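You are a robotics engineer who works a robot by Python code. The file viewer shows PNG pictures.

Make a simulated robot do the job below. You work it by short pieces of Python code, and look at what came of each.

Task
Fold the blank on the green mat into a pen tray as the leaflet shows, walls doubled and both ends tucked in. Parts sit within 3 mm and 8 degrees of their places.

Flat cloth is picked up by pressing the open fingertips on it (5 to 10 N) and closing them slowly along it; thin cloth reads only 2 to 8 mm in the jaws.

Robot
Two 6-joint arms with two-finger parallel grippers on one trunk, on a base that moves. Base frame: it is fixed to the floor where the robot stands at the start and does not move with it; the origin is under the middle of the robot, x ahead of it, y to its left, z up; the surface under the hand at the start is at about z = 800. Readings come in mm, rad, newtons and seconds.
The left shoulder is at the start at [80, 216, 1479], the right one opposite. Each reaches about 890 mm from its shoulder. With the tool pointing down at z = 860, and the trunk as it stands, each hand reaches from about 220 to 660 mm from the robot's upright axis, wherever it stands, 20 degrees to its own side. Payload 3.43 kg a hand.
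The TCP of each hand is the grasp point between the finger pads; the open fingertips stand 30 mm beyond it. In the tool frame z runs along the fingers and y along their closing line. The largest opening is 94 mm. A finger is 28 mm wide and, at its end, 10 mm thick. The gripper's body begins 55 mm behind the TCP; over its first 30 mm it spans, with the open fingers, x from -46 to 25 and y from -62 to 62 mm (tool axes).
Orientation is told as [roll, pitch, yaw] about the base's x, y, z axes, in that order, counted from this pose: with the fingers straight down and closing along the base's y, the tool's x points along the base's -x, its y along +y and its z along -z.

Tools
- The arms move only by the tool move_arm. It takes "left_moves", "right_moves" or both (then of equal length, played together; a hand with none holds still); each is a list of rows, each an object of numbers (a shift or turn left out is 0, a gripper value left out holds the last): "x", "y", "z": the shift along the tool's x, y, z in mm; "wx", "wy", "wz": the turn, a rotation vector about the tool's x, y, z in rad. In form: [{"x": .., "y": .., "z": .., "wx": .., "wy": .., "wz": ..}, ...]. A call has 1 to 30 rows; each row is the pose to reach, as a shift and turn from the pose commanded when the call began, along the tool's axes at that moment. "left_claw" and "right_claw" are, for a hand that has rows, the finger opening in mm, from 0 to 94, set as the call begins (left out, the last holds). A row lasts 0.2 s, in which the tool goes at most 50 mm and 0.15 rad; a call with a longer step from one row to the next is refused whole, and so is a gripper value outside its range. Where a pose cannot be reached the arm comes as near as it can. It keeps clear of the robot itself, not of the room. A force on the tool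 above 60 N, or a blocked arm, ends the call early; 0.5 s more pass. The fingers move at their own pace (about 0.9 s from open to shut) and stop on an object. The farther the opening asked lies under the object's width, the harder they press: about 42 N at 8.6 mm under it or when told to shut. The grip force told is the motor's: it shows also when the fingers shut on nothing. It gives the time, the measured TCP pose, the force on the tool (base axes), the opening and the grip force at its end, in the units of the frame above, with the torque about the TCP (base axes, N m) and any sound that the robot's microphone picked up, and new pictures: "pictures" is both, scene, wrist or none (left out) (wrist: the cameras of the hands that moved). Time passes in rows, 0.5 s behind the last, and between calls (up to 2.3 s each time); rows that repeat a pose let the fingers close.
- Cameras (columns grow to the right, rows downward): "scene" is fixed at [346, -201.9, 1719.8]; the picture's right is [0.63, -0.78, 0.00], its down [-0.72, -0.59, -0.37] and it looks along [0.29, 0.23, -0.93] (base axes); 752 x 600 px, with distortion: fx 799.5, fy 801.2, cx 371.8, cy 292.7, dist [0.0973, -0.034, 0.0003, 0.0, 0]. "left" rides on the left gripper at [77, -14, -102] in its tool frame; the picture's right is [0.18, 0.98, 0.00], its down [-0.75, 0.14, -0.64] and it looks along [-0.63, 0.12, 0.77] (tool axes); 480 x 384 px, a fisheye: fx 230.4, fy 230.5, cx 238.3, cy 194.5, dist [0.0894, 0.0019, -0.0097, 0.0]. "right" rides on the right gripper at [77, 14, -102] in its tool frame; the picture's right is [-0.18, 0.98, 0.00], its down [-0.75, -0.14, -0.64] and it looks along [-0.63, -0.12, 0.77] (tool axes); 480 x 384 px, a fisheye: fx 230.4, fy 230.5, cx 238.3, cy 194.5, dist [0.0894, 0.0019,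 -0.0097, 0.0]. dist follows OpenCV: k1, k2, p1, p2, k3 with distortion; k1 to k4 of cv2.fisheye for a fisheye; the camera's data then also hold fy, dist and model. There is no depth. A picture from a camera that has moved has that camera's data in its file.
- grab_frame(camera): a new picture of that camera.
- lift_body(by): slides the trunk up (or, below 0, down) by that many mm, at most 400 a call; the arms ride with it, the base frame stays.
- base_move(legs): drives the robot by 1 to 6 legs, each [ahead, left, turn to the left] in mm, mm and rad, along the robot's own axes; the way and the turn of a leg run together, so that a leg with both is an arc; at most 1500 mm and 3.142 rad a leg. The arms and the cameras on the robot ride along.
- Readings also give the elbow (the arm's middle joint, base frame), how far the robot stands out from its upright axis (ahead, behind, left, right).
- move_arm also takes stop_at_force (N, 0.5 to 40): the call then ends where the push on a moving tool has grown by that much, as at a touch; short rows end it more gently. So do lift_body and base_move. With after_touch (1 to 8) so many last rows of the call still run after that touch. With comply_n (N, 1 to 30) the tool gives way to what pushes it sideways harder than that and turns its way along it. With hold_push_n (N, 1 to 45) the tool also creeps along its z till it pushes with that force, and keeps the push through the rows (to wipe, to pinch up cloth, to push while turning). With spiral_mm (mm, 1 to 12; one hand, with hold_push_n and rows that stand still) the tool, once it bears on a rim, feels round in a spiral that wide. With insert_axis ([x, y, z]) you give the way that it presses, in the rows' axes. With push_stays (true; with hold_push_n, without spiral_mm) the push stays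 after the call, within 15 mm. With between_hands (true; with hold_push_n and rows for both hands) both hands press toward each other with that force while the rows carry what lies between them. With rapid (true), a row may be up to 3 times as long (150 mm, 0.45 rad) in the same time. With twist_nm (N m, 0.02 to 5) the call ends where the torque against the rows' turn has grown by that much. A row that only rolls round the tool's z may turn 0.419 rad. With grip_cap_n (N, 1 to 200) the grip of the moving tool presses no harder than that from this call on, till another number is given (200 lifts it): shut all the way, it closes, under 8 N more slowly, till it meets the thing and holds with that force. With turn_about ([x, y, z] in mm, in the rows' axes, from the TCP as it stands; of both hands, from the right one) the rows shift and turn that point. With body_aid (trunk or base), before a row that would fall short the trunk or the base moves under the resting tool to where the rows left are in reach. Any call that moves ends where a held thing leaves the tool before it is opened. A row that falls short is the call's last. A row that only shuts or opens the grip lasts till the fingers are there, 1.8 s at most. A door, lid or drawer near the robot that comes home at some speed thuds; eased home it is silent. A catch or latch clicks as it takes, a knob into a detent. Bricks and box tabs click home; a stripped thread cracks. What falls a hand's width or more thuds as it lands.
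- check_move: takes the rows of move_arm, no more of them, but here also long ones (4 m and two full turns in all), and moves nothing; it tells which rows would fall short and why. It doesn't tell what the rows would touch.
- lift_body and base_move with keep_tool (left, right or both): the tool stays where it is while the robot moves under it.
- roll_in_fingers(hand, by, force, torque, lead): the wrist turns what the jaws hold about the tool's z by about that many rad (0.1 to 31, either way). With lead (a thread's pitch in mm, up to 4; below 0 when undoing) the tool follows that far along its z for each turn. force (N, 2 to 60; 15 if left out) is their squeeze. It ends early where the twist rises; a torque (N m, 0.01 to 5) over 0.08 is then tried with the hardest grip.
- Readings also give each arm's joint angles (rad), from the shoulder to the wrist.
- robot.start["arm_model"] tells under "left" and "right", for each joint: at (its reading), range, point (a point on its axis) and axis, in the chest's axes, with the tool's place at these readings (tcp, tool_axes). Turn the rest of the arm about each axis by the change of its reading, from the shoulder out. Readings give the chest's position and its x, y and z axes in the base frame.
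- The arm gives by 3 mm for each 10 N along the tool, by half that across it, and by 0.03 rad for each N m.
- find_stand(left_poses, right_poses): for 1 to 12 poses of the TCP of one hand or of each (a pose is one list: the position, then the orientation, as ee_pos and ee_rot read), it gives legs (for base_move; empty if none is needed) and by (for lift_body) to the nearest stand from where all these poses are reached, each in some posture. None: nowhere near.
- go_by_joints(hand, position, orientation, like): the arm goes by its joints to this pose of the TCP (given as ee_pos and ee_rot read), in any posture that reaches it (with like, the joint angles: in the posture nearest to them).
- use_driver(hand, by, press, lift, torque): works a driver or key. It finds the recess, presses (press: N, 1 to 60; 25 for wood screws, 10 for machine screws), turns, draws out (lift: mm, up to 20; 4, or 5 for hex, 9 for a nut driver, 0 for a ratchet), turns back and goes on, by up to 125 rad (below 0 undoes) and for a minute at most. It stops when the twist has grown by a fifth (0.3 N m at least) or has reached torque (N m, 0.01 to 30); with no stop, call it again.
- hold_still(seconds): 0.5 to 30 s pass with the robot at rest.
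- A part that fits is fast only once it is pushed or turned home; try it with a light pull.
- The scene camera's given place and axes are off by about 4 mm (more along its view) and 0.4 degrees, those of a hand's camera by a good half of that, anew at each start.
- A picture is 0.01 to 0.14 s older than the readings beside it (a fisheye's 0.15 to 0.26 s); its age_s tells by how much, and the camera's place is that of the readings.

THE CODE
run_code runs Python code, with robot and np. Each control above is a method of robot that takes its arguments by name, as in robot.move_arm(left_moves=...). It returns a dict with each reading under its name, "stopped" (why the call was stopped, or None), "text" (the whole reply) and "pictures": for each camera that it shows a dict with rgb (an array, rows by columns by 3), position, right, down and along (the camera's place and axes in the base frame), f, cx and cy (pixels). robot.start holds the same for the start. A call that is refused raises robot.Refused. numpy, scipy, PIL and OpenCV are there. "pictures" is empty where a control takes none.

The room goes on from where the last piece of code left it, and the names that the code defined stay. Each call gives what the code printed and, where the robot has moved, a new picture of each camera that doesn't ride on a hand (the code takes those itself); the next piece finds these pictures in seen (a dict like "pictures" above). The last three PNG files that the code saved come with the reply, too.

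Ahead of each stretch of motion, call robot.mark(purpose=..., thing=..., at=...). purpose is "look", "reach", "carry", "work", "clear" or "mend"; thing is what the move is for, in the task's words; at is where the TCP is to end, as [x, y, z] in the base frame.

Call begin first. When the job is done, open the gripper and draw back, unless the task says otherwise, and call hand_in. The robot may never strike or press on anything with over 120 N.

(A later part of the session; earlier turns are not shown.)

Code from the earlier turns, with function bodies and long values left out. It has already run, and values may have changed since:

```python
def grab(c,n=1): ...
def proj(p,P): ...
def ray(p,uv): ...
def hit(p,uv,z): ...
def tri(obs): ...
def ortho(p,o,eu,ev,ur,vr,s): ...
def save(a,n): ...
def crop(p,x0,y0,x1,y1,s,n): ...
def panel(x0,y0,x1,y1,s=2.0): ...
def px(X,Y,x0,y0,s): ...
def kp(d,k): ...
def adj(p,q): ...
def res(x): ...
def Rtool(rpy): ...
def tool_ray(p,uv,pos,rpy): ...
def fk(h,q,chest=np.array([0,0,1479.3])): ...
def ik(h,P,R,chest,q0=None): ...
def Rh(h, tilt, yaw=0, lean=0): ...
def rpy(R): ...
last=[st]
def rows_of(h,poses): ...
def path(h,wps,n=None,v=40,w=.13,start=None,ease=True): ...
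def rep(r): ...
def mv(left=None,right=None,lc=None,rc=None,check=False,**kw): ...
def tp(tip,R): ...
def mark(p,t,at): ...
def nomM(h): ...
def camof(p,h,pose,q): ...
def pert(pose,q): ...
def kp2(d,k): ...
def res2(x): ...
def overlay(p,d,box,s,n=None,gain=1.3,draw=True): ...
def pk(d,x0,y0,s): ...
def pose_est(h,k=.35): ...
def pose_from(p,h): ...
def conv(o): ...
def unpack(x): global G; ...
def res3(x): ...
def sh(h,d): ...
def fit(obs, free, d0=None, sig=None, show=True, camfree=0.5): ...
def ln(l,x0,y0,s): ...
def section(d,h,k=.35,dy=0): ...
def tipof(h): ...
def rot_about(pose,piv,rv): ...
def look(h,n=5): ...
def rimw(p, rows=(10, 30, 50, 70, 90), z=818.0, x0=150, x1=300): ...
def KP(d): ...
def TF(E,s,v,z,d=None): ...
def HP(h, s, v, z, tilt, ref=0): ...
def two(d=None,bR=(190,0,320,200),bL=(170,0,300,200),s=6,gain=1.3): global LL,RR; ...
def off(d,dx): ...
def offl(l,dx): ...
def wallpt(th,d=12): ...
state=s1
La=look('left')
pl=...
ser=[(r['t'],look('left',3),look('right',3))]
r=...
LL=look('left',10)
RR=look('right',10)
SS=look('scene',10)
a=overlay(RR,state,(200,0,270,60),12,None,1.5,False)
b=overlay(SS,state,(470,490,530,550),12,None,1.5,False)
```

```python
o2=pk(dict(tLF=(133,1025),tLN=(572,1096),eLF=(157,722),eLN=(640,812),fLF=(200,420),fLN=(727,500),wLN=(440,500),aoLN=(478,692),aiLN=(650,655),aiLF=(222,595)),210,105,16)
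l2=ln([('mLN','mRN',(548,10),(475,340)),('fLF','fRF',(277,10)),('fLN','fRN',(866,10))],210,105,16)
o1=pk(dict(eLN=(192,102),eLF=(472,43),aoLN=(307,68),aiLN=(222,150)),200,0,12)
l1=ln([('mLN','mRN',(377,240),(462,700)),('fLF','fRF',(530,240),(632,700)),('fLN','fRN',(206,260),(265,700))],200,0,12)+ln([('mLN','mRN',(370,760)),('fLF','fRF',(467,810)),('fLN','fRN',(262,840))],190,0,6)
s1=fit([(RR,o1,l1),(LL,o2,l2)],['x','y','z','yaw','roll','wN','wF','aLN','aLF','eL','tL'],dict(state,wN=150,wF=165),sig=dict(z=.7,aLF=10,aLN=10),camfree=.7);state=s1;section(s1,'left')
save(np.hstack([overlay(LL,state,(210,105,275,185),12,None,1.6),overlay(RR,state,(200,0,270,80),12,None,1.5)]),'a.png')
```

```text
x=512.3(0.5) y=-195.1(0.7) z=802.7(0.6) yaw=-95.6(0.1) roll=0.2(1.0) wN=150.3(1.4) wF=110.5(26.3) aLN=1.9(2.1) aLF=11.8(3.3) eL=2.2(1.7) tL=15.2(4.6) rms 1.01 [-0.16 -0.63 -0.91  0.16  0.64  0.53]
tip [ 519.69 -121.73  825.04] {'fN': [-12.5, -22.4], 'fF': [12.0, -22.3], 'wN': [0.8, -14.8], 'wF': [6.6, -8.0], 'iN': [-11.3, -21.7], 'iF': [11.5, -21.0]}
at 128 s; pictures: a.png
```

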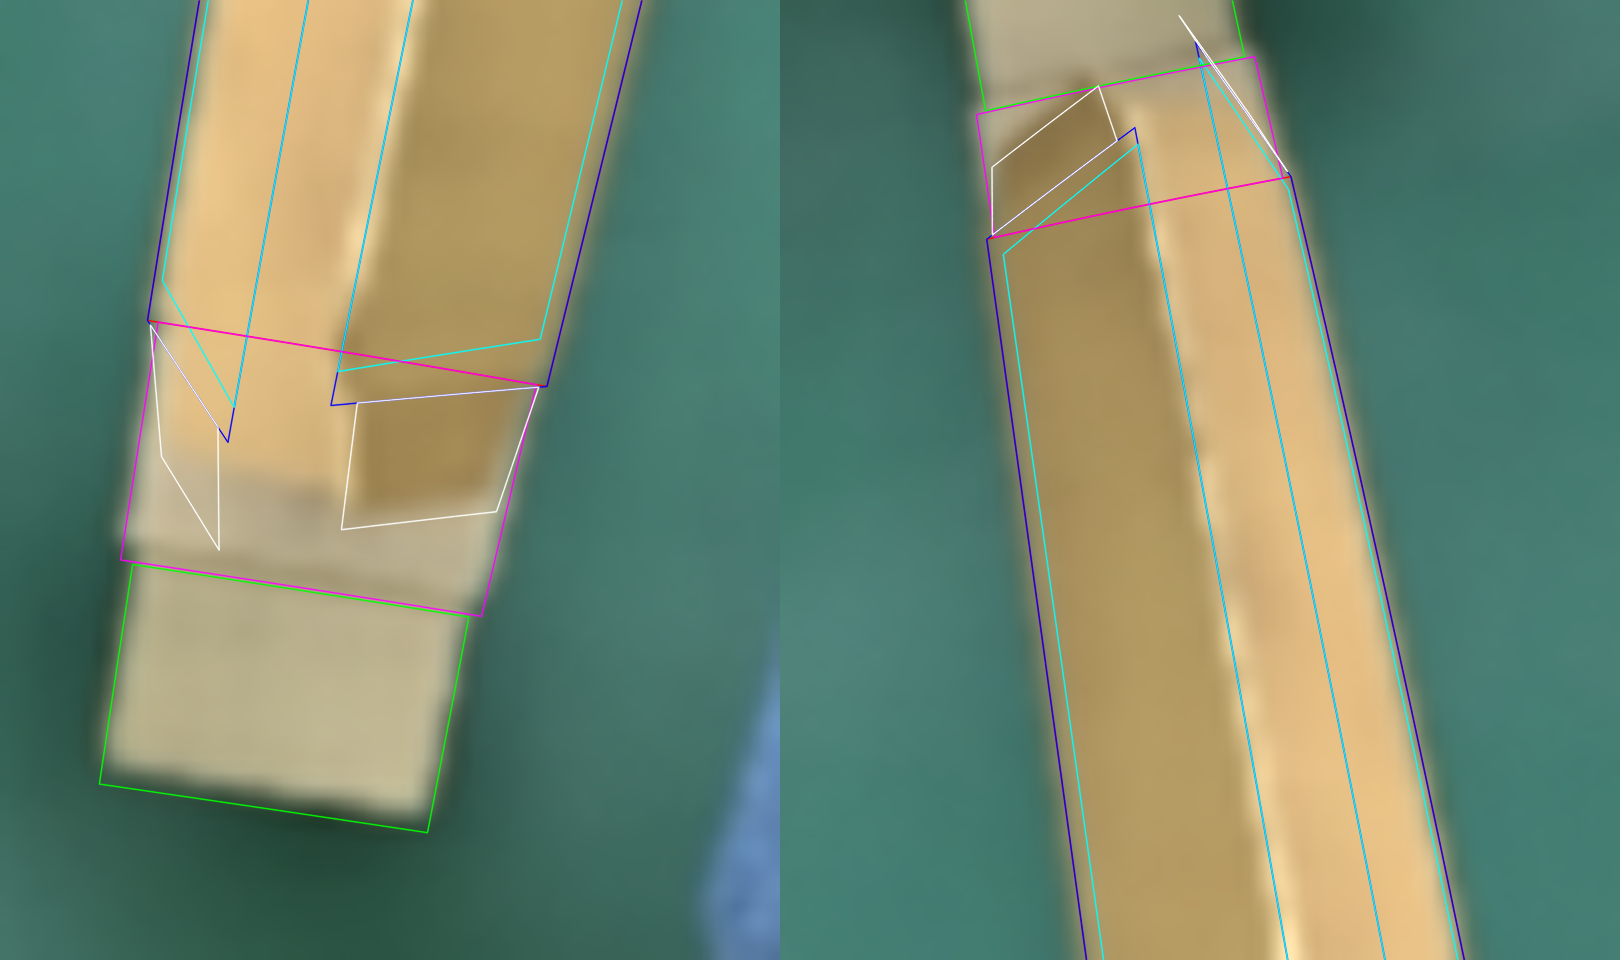

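```python
state.update(wF=162,roll=0)
mark('mend','near long wall',HP('left',-74,-21,10,0,14)[0])
pl=path('left',[HP('left',-70,-5,14,0,14),HP('left',-74,-5,7,0,14)],n=7)
pr=path('right',[sh('right',[0,-1.0,-6.5])],n=5)
mv(pl,pr,check=True)
r=mv(pl,pr,lc=20)
two(bL=(170,0,330,200))
```

```text
every row is in reach
t 131.0 stopped None chest z 1348.5 {"left joints allow a turn about the tool's z of": [5.236, -0.698], "right joints allow a turn about the tool's z of": [1.745, -4.189]}
  left tip [ 510.39 -188.83  810.6 ] err [ 2.18 -0.83  0.6 ] [-0.44 -0.36 -0.16] F [0.0, 0.0, 0.5] T [0.01, -0.02, 0.02] w 19.5 g 0.2
  right tip [ 493.48 -273.12  814.64] err [ 0.44 -1.02  8.99] [ 1.02 -0.33 -0.01] F [1.0, 3.3, 19.8] T [0.36, -0.03, -0.05] w 13.7 g 0.3
   ["left joints allow a turn about the tool's z of: [5.236, -0.698]", "right joints allow a turn about the tool's z of: [1.745, -4.189]"]
at 131 s; pictures: scene, a.png, b.png
```

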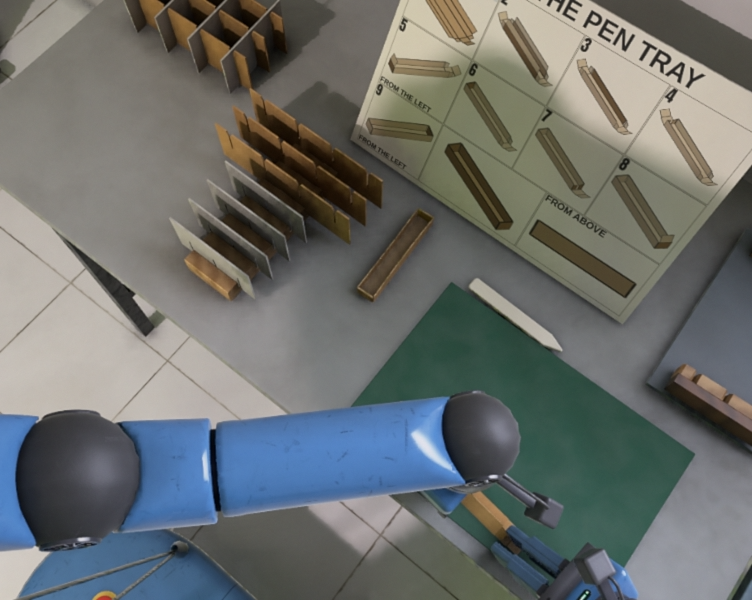

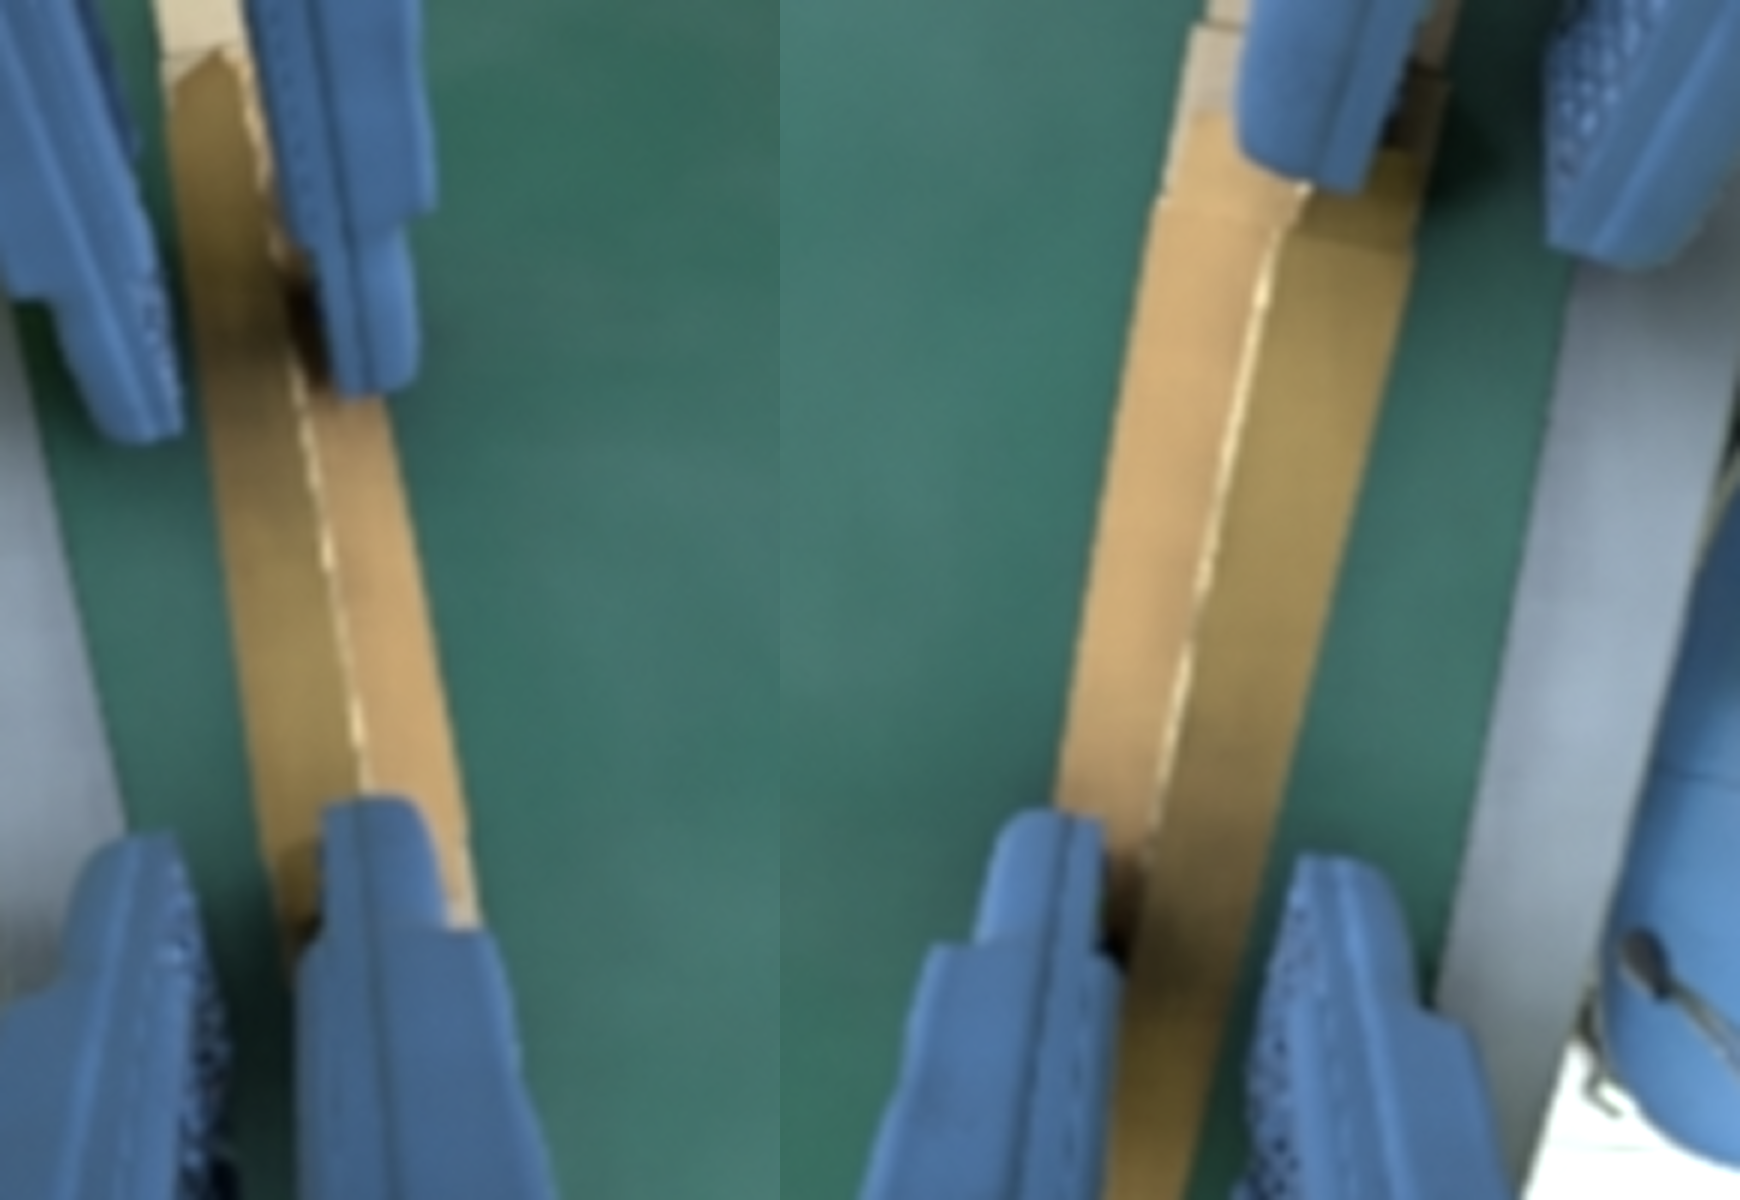

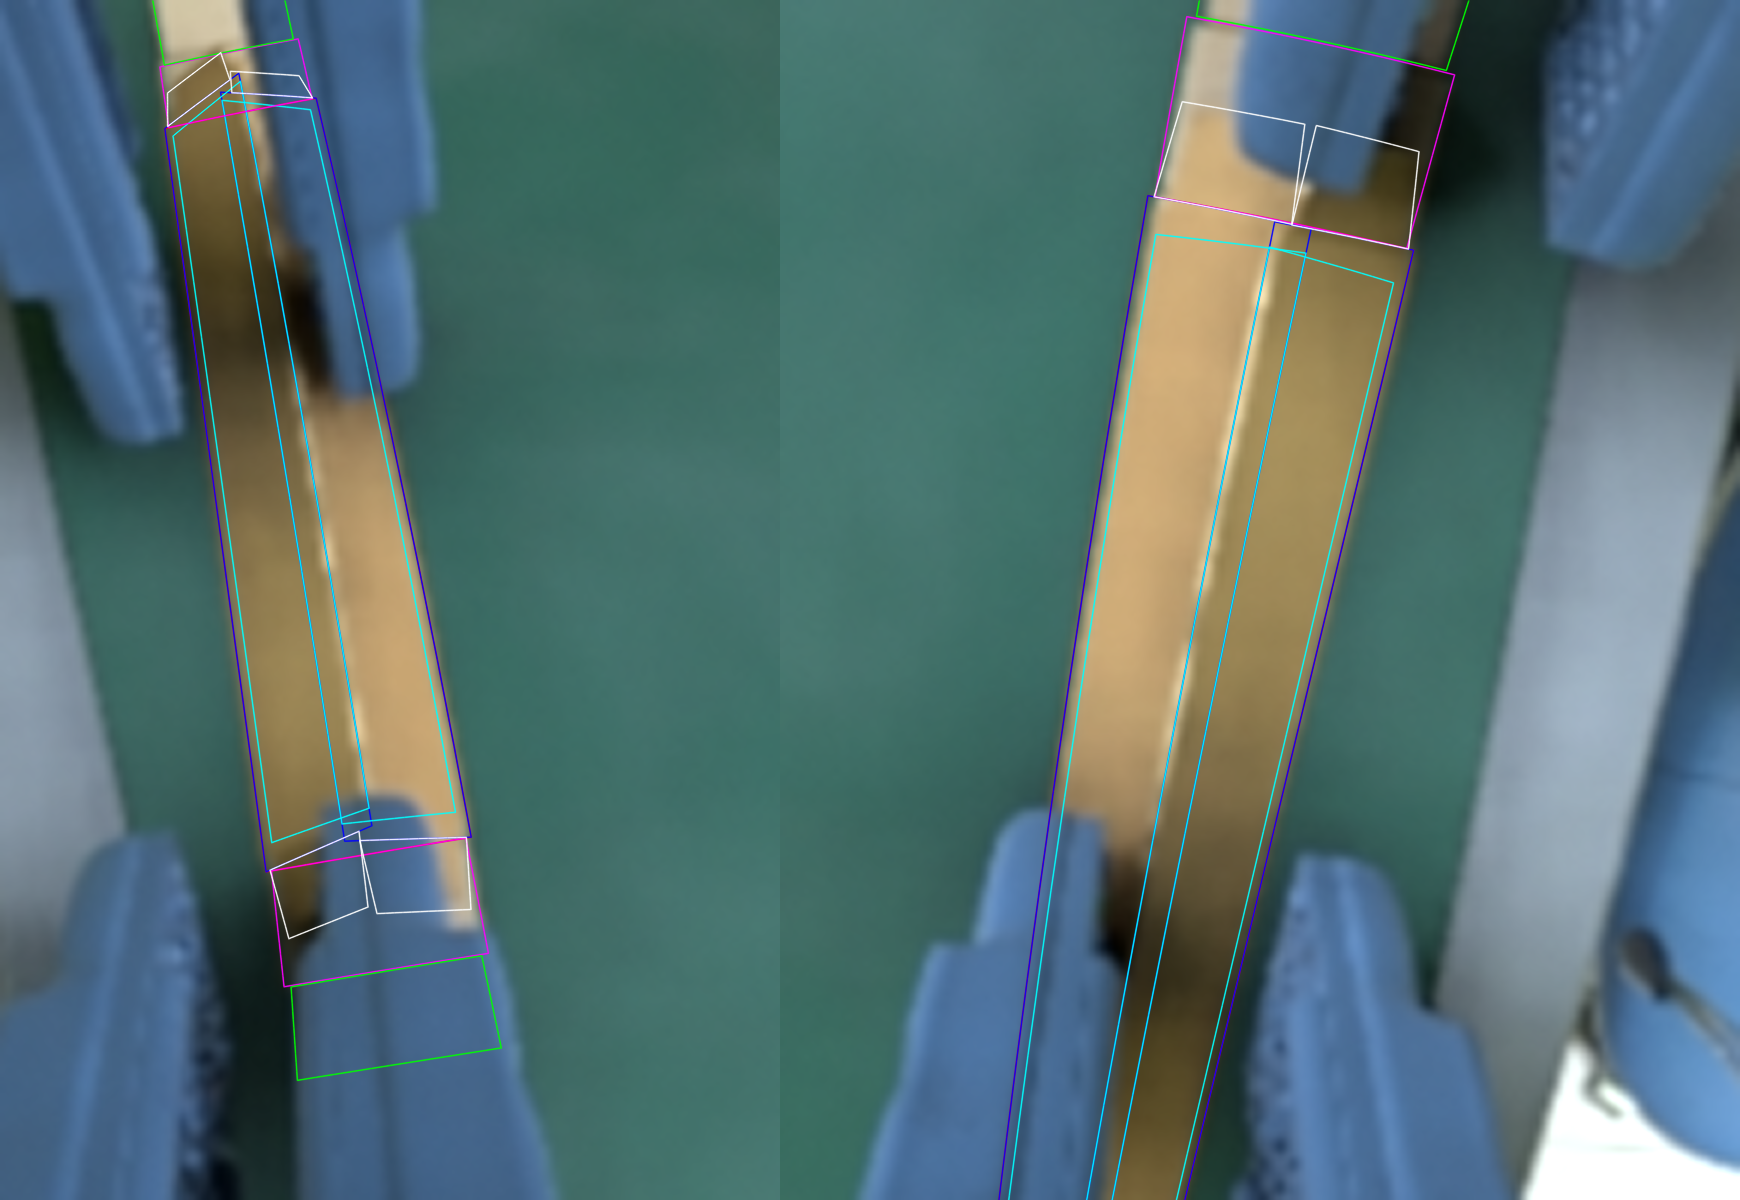

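```python
arc=[(4,4.0),(2.2,4.0),(1.0,4.1),(-.2,5.6),(-1.6,7.1),(-3.5,8.6),(-6.0,9.8),(-9.0,10.4),(-11.5,10.5)]
r=mv([HP('left',-74,v-9.8,z,0,14) for v,z in arc],stop_at_force=9)
state.update(wN=90)
two(bL=(170,0,330,200))
```

```text
t 133.1 stopped None chest z 1348.4 {"left joints allow a turn about the tool's z of": [5.236, -0.698]}
  left tip [ 493.62 -185.33  815.9 ] err [1.6  1.09 2.4 ] [-0.44 -0.42  0.01] F [-0.4, -0.1, 0.1] T [-0.01, -0.01, 0.0] w 19.5 g 0.2
  right tip [ 493.51 -273.13  814.74] err [ 0.44 -1.02  9.09] [ 1.02 -0.37 -0.06] F [0.8, 3.9, 20.6] T [0.39, 0.0, 0.0] w 13.7 g 0.7
   ["left joints allow a turn about the tool's z of: [5.236, -0.698]"]
at 133 s; pictures: scene, a.png, b.png
```

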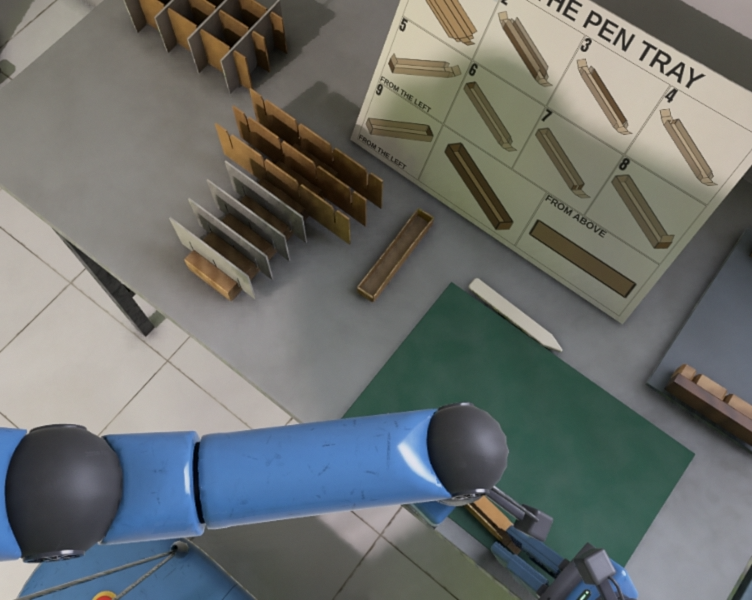

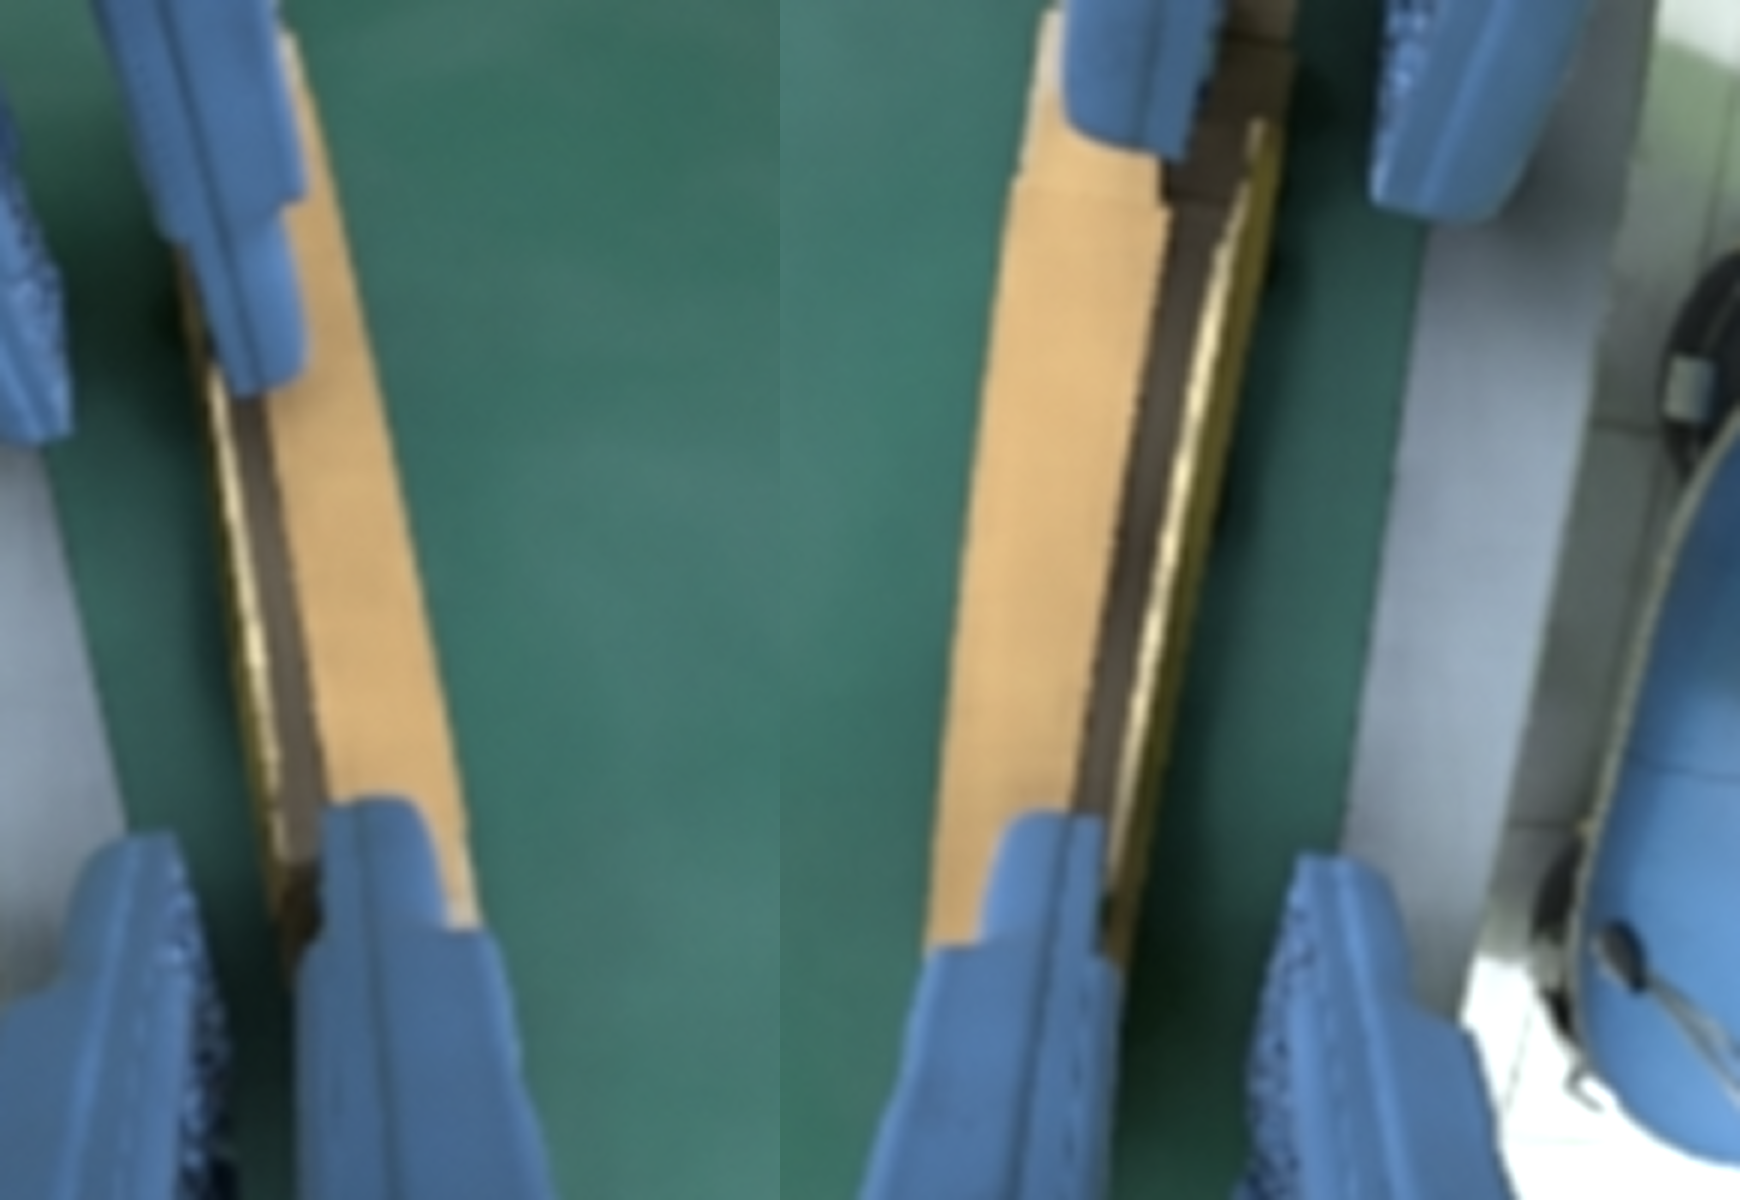

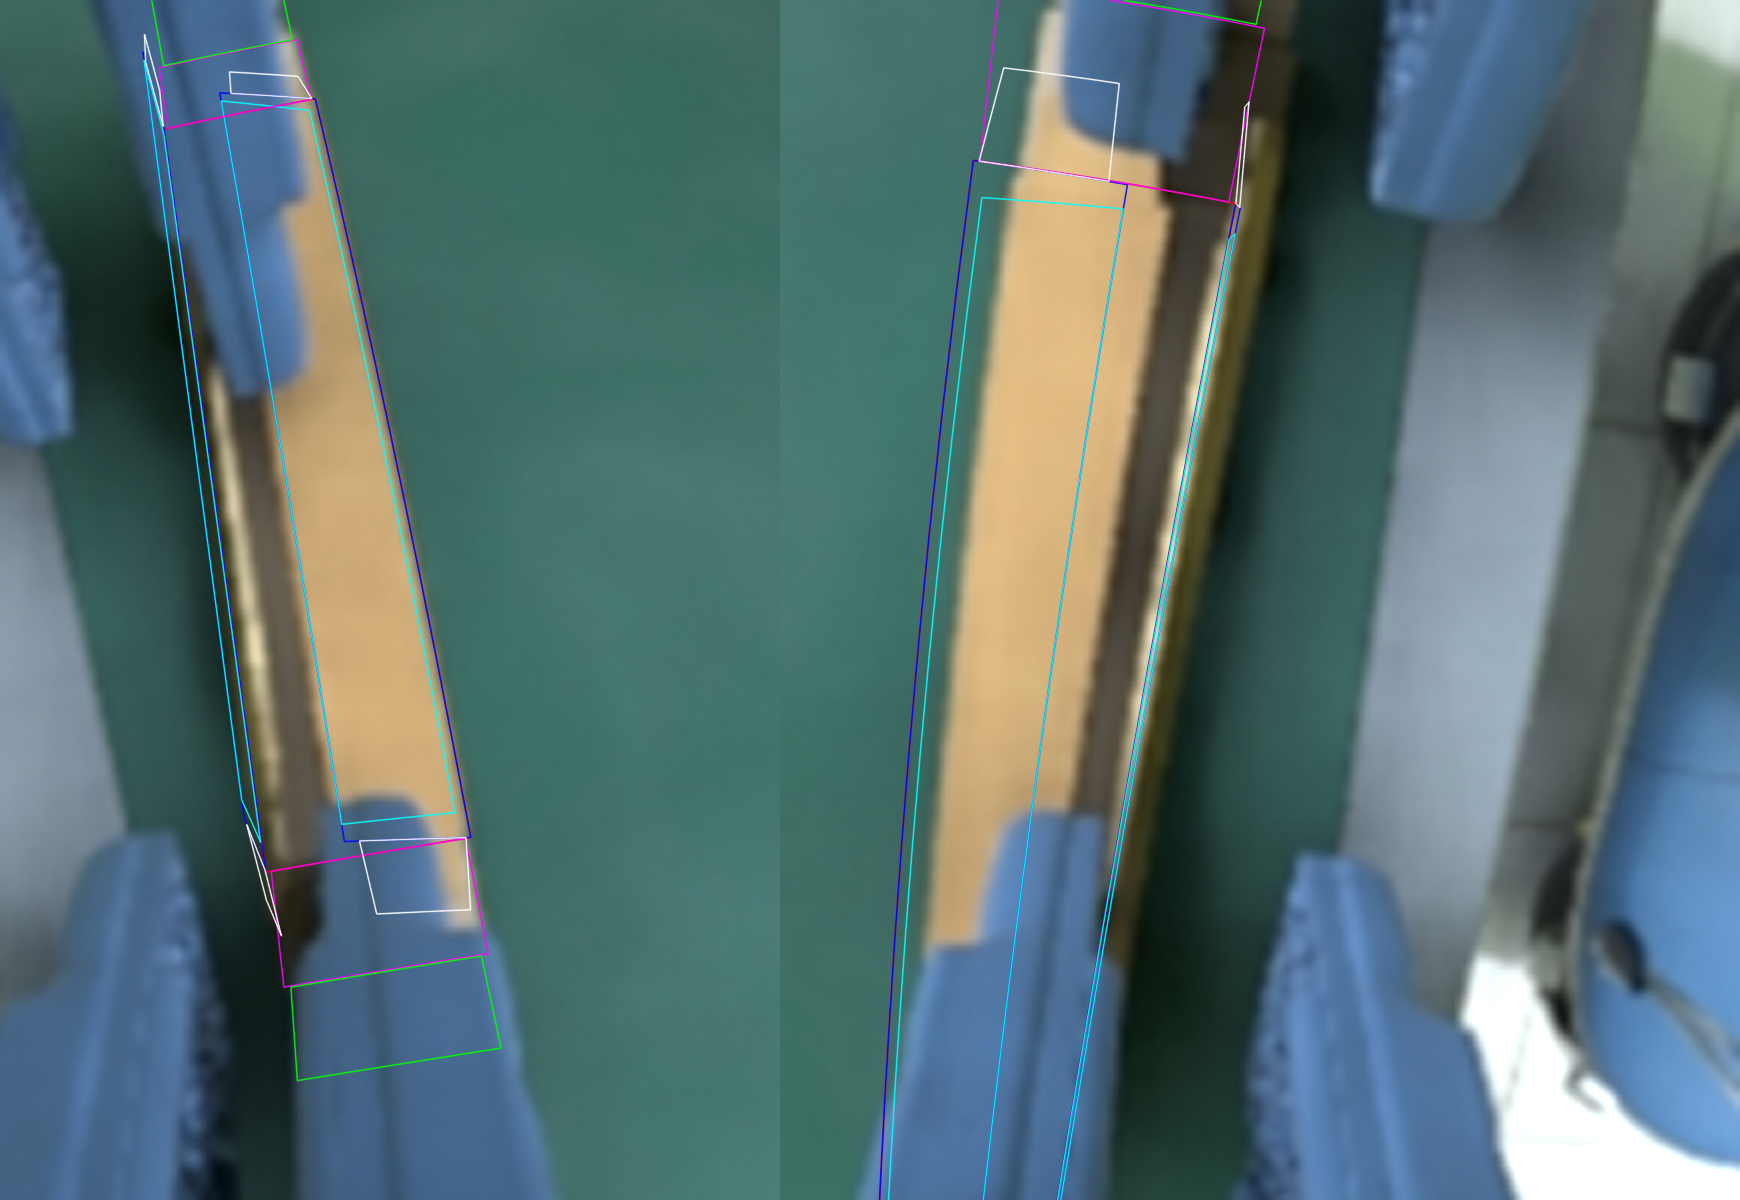

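```python
two(bL=(170,0,330,200))
```

```text
at 133 s; pictures: a.png, b.png
```

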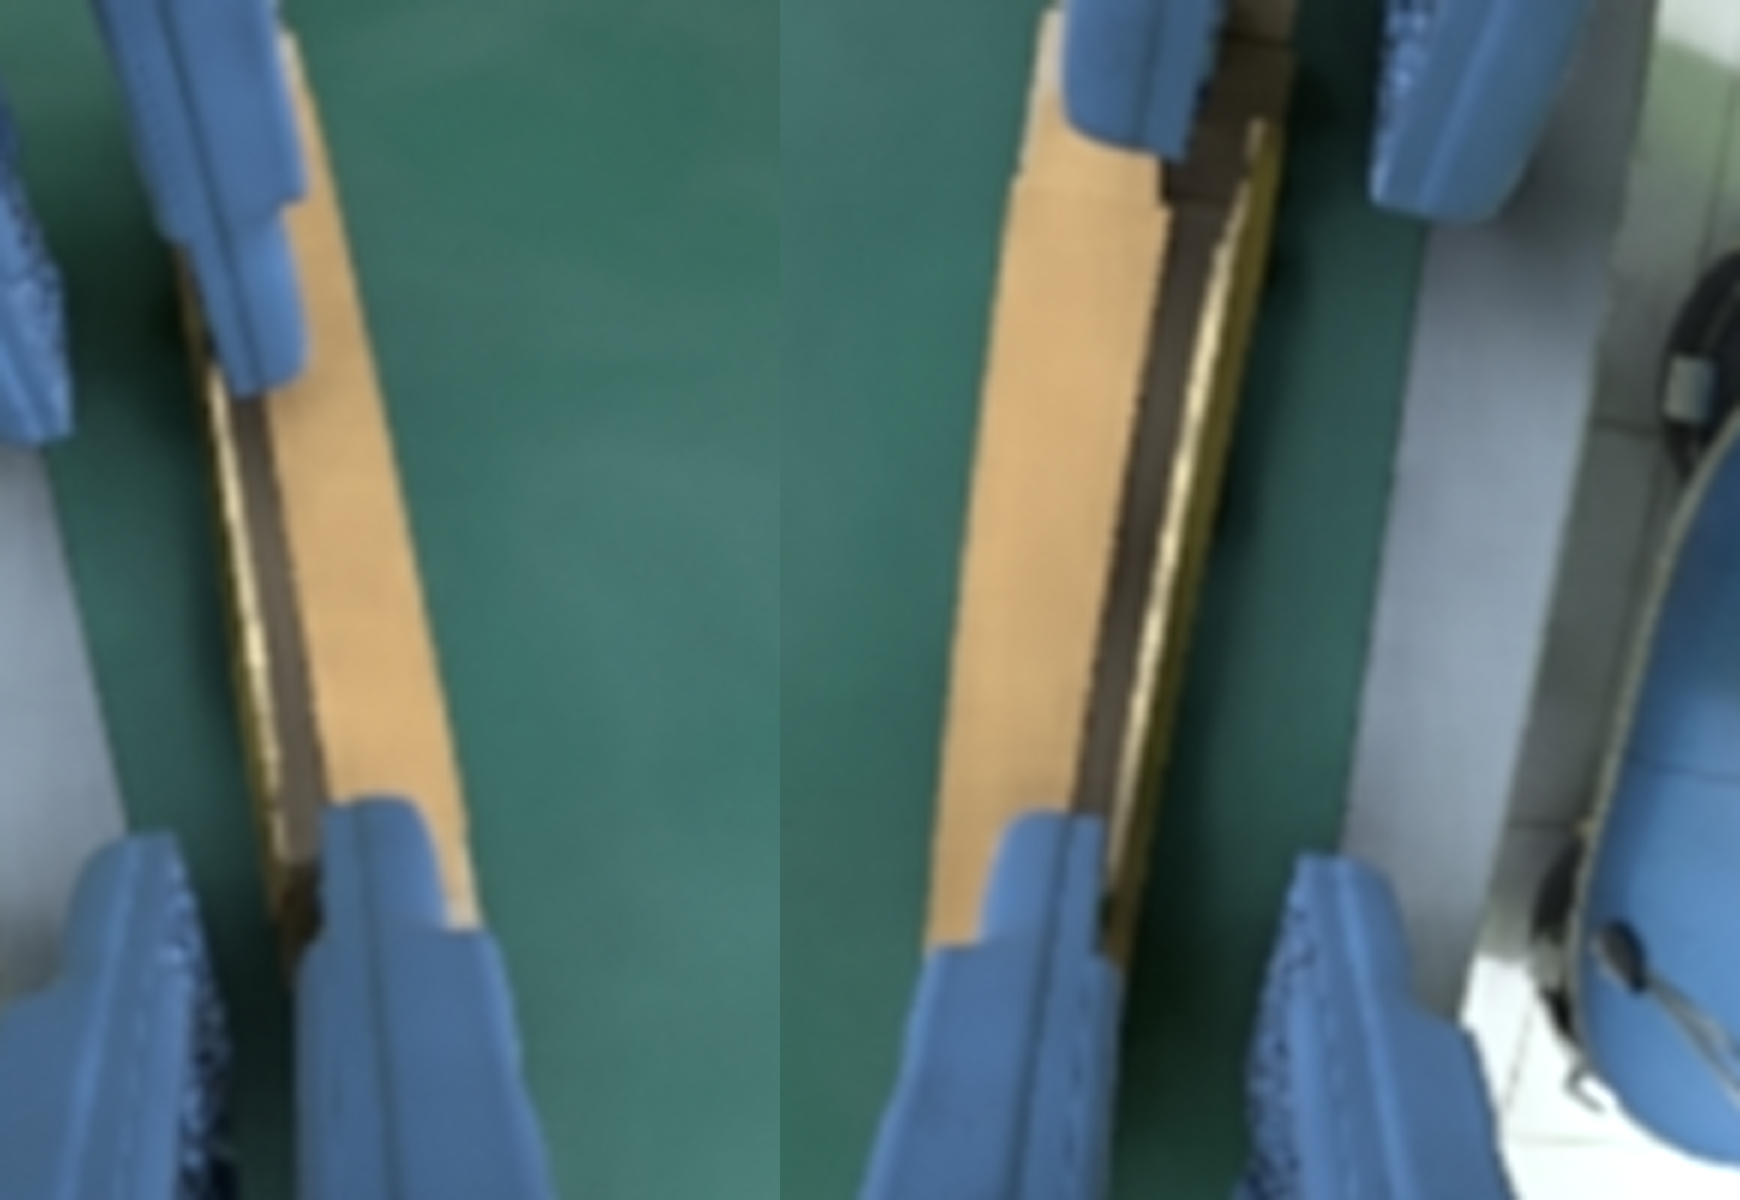

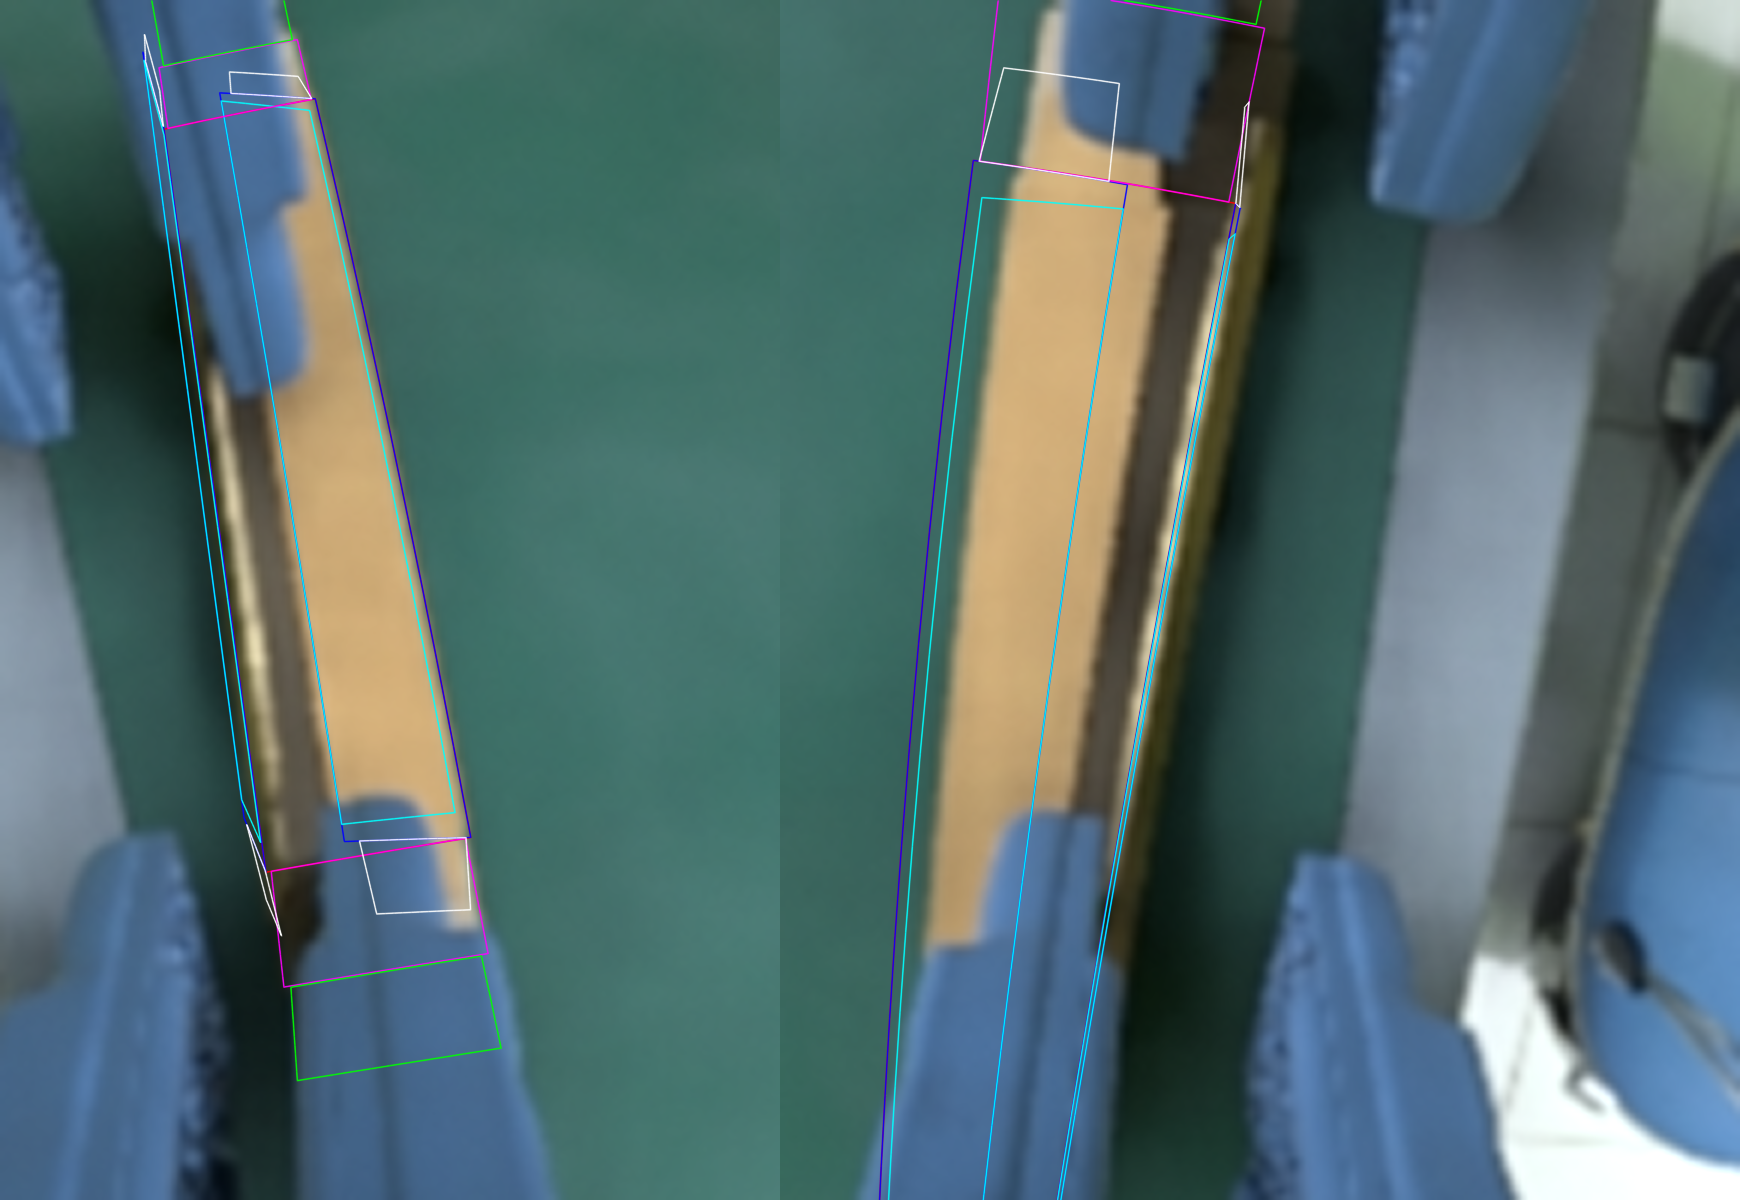

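```python
pl=[HP('left',-74,v-9.8,z,0,14) for v,z in[(-14.5,10),(-17,9),(-17.5,8.5),(-16,11),(-12,17)]]+[HP('left',-74,v,z,0,14) for v,z in[(-10,19),(1,19),(6,18),(6,18),(6,18)]]
mark('mend','far long wall',HP('left',-74,21,10,0,14)[0])
r=mv(pl)
two(bL=(170,0,330,200))
```

```text
t 135.2 stopped None chest z 1348.4 {'left_mean force': [0.04, -0.17, 0.15], 'right_mean force': [-0.25, 3.92, 20.09], "left joints allow a turn about the tool's z of": [5.236, -0.698]}
  left tip [ 519.56 -187.7   821.  ] err [0.43 1.33 0.  ] [-0.38 -0.31  0.01] F [0.3, -0.1, -0.3] T [0.03, -0.01, 0.03] w 19.4 g 0.1
  right tip [ 493.51 -273.13  814.74] err [ 0.44 -1.02  9.09] [ 1.02 -0.37 -0.06] F [0.3, 4.3, 20.7] T [0.39, -0.02, -0.03] w 13.7 g 0.1
   ['left_mean force: [0.04, -0.17, 0.15]', 'right_mean force: [-0.25, 3.92, 20.09]', "left joints allow a turn about the tool's z of: [5.236, -0.698]"]
at 135 s; pictures: scene, a.png, b.png
```

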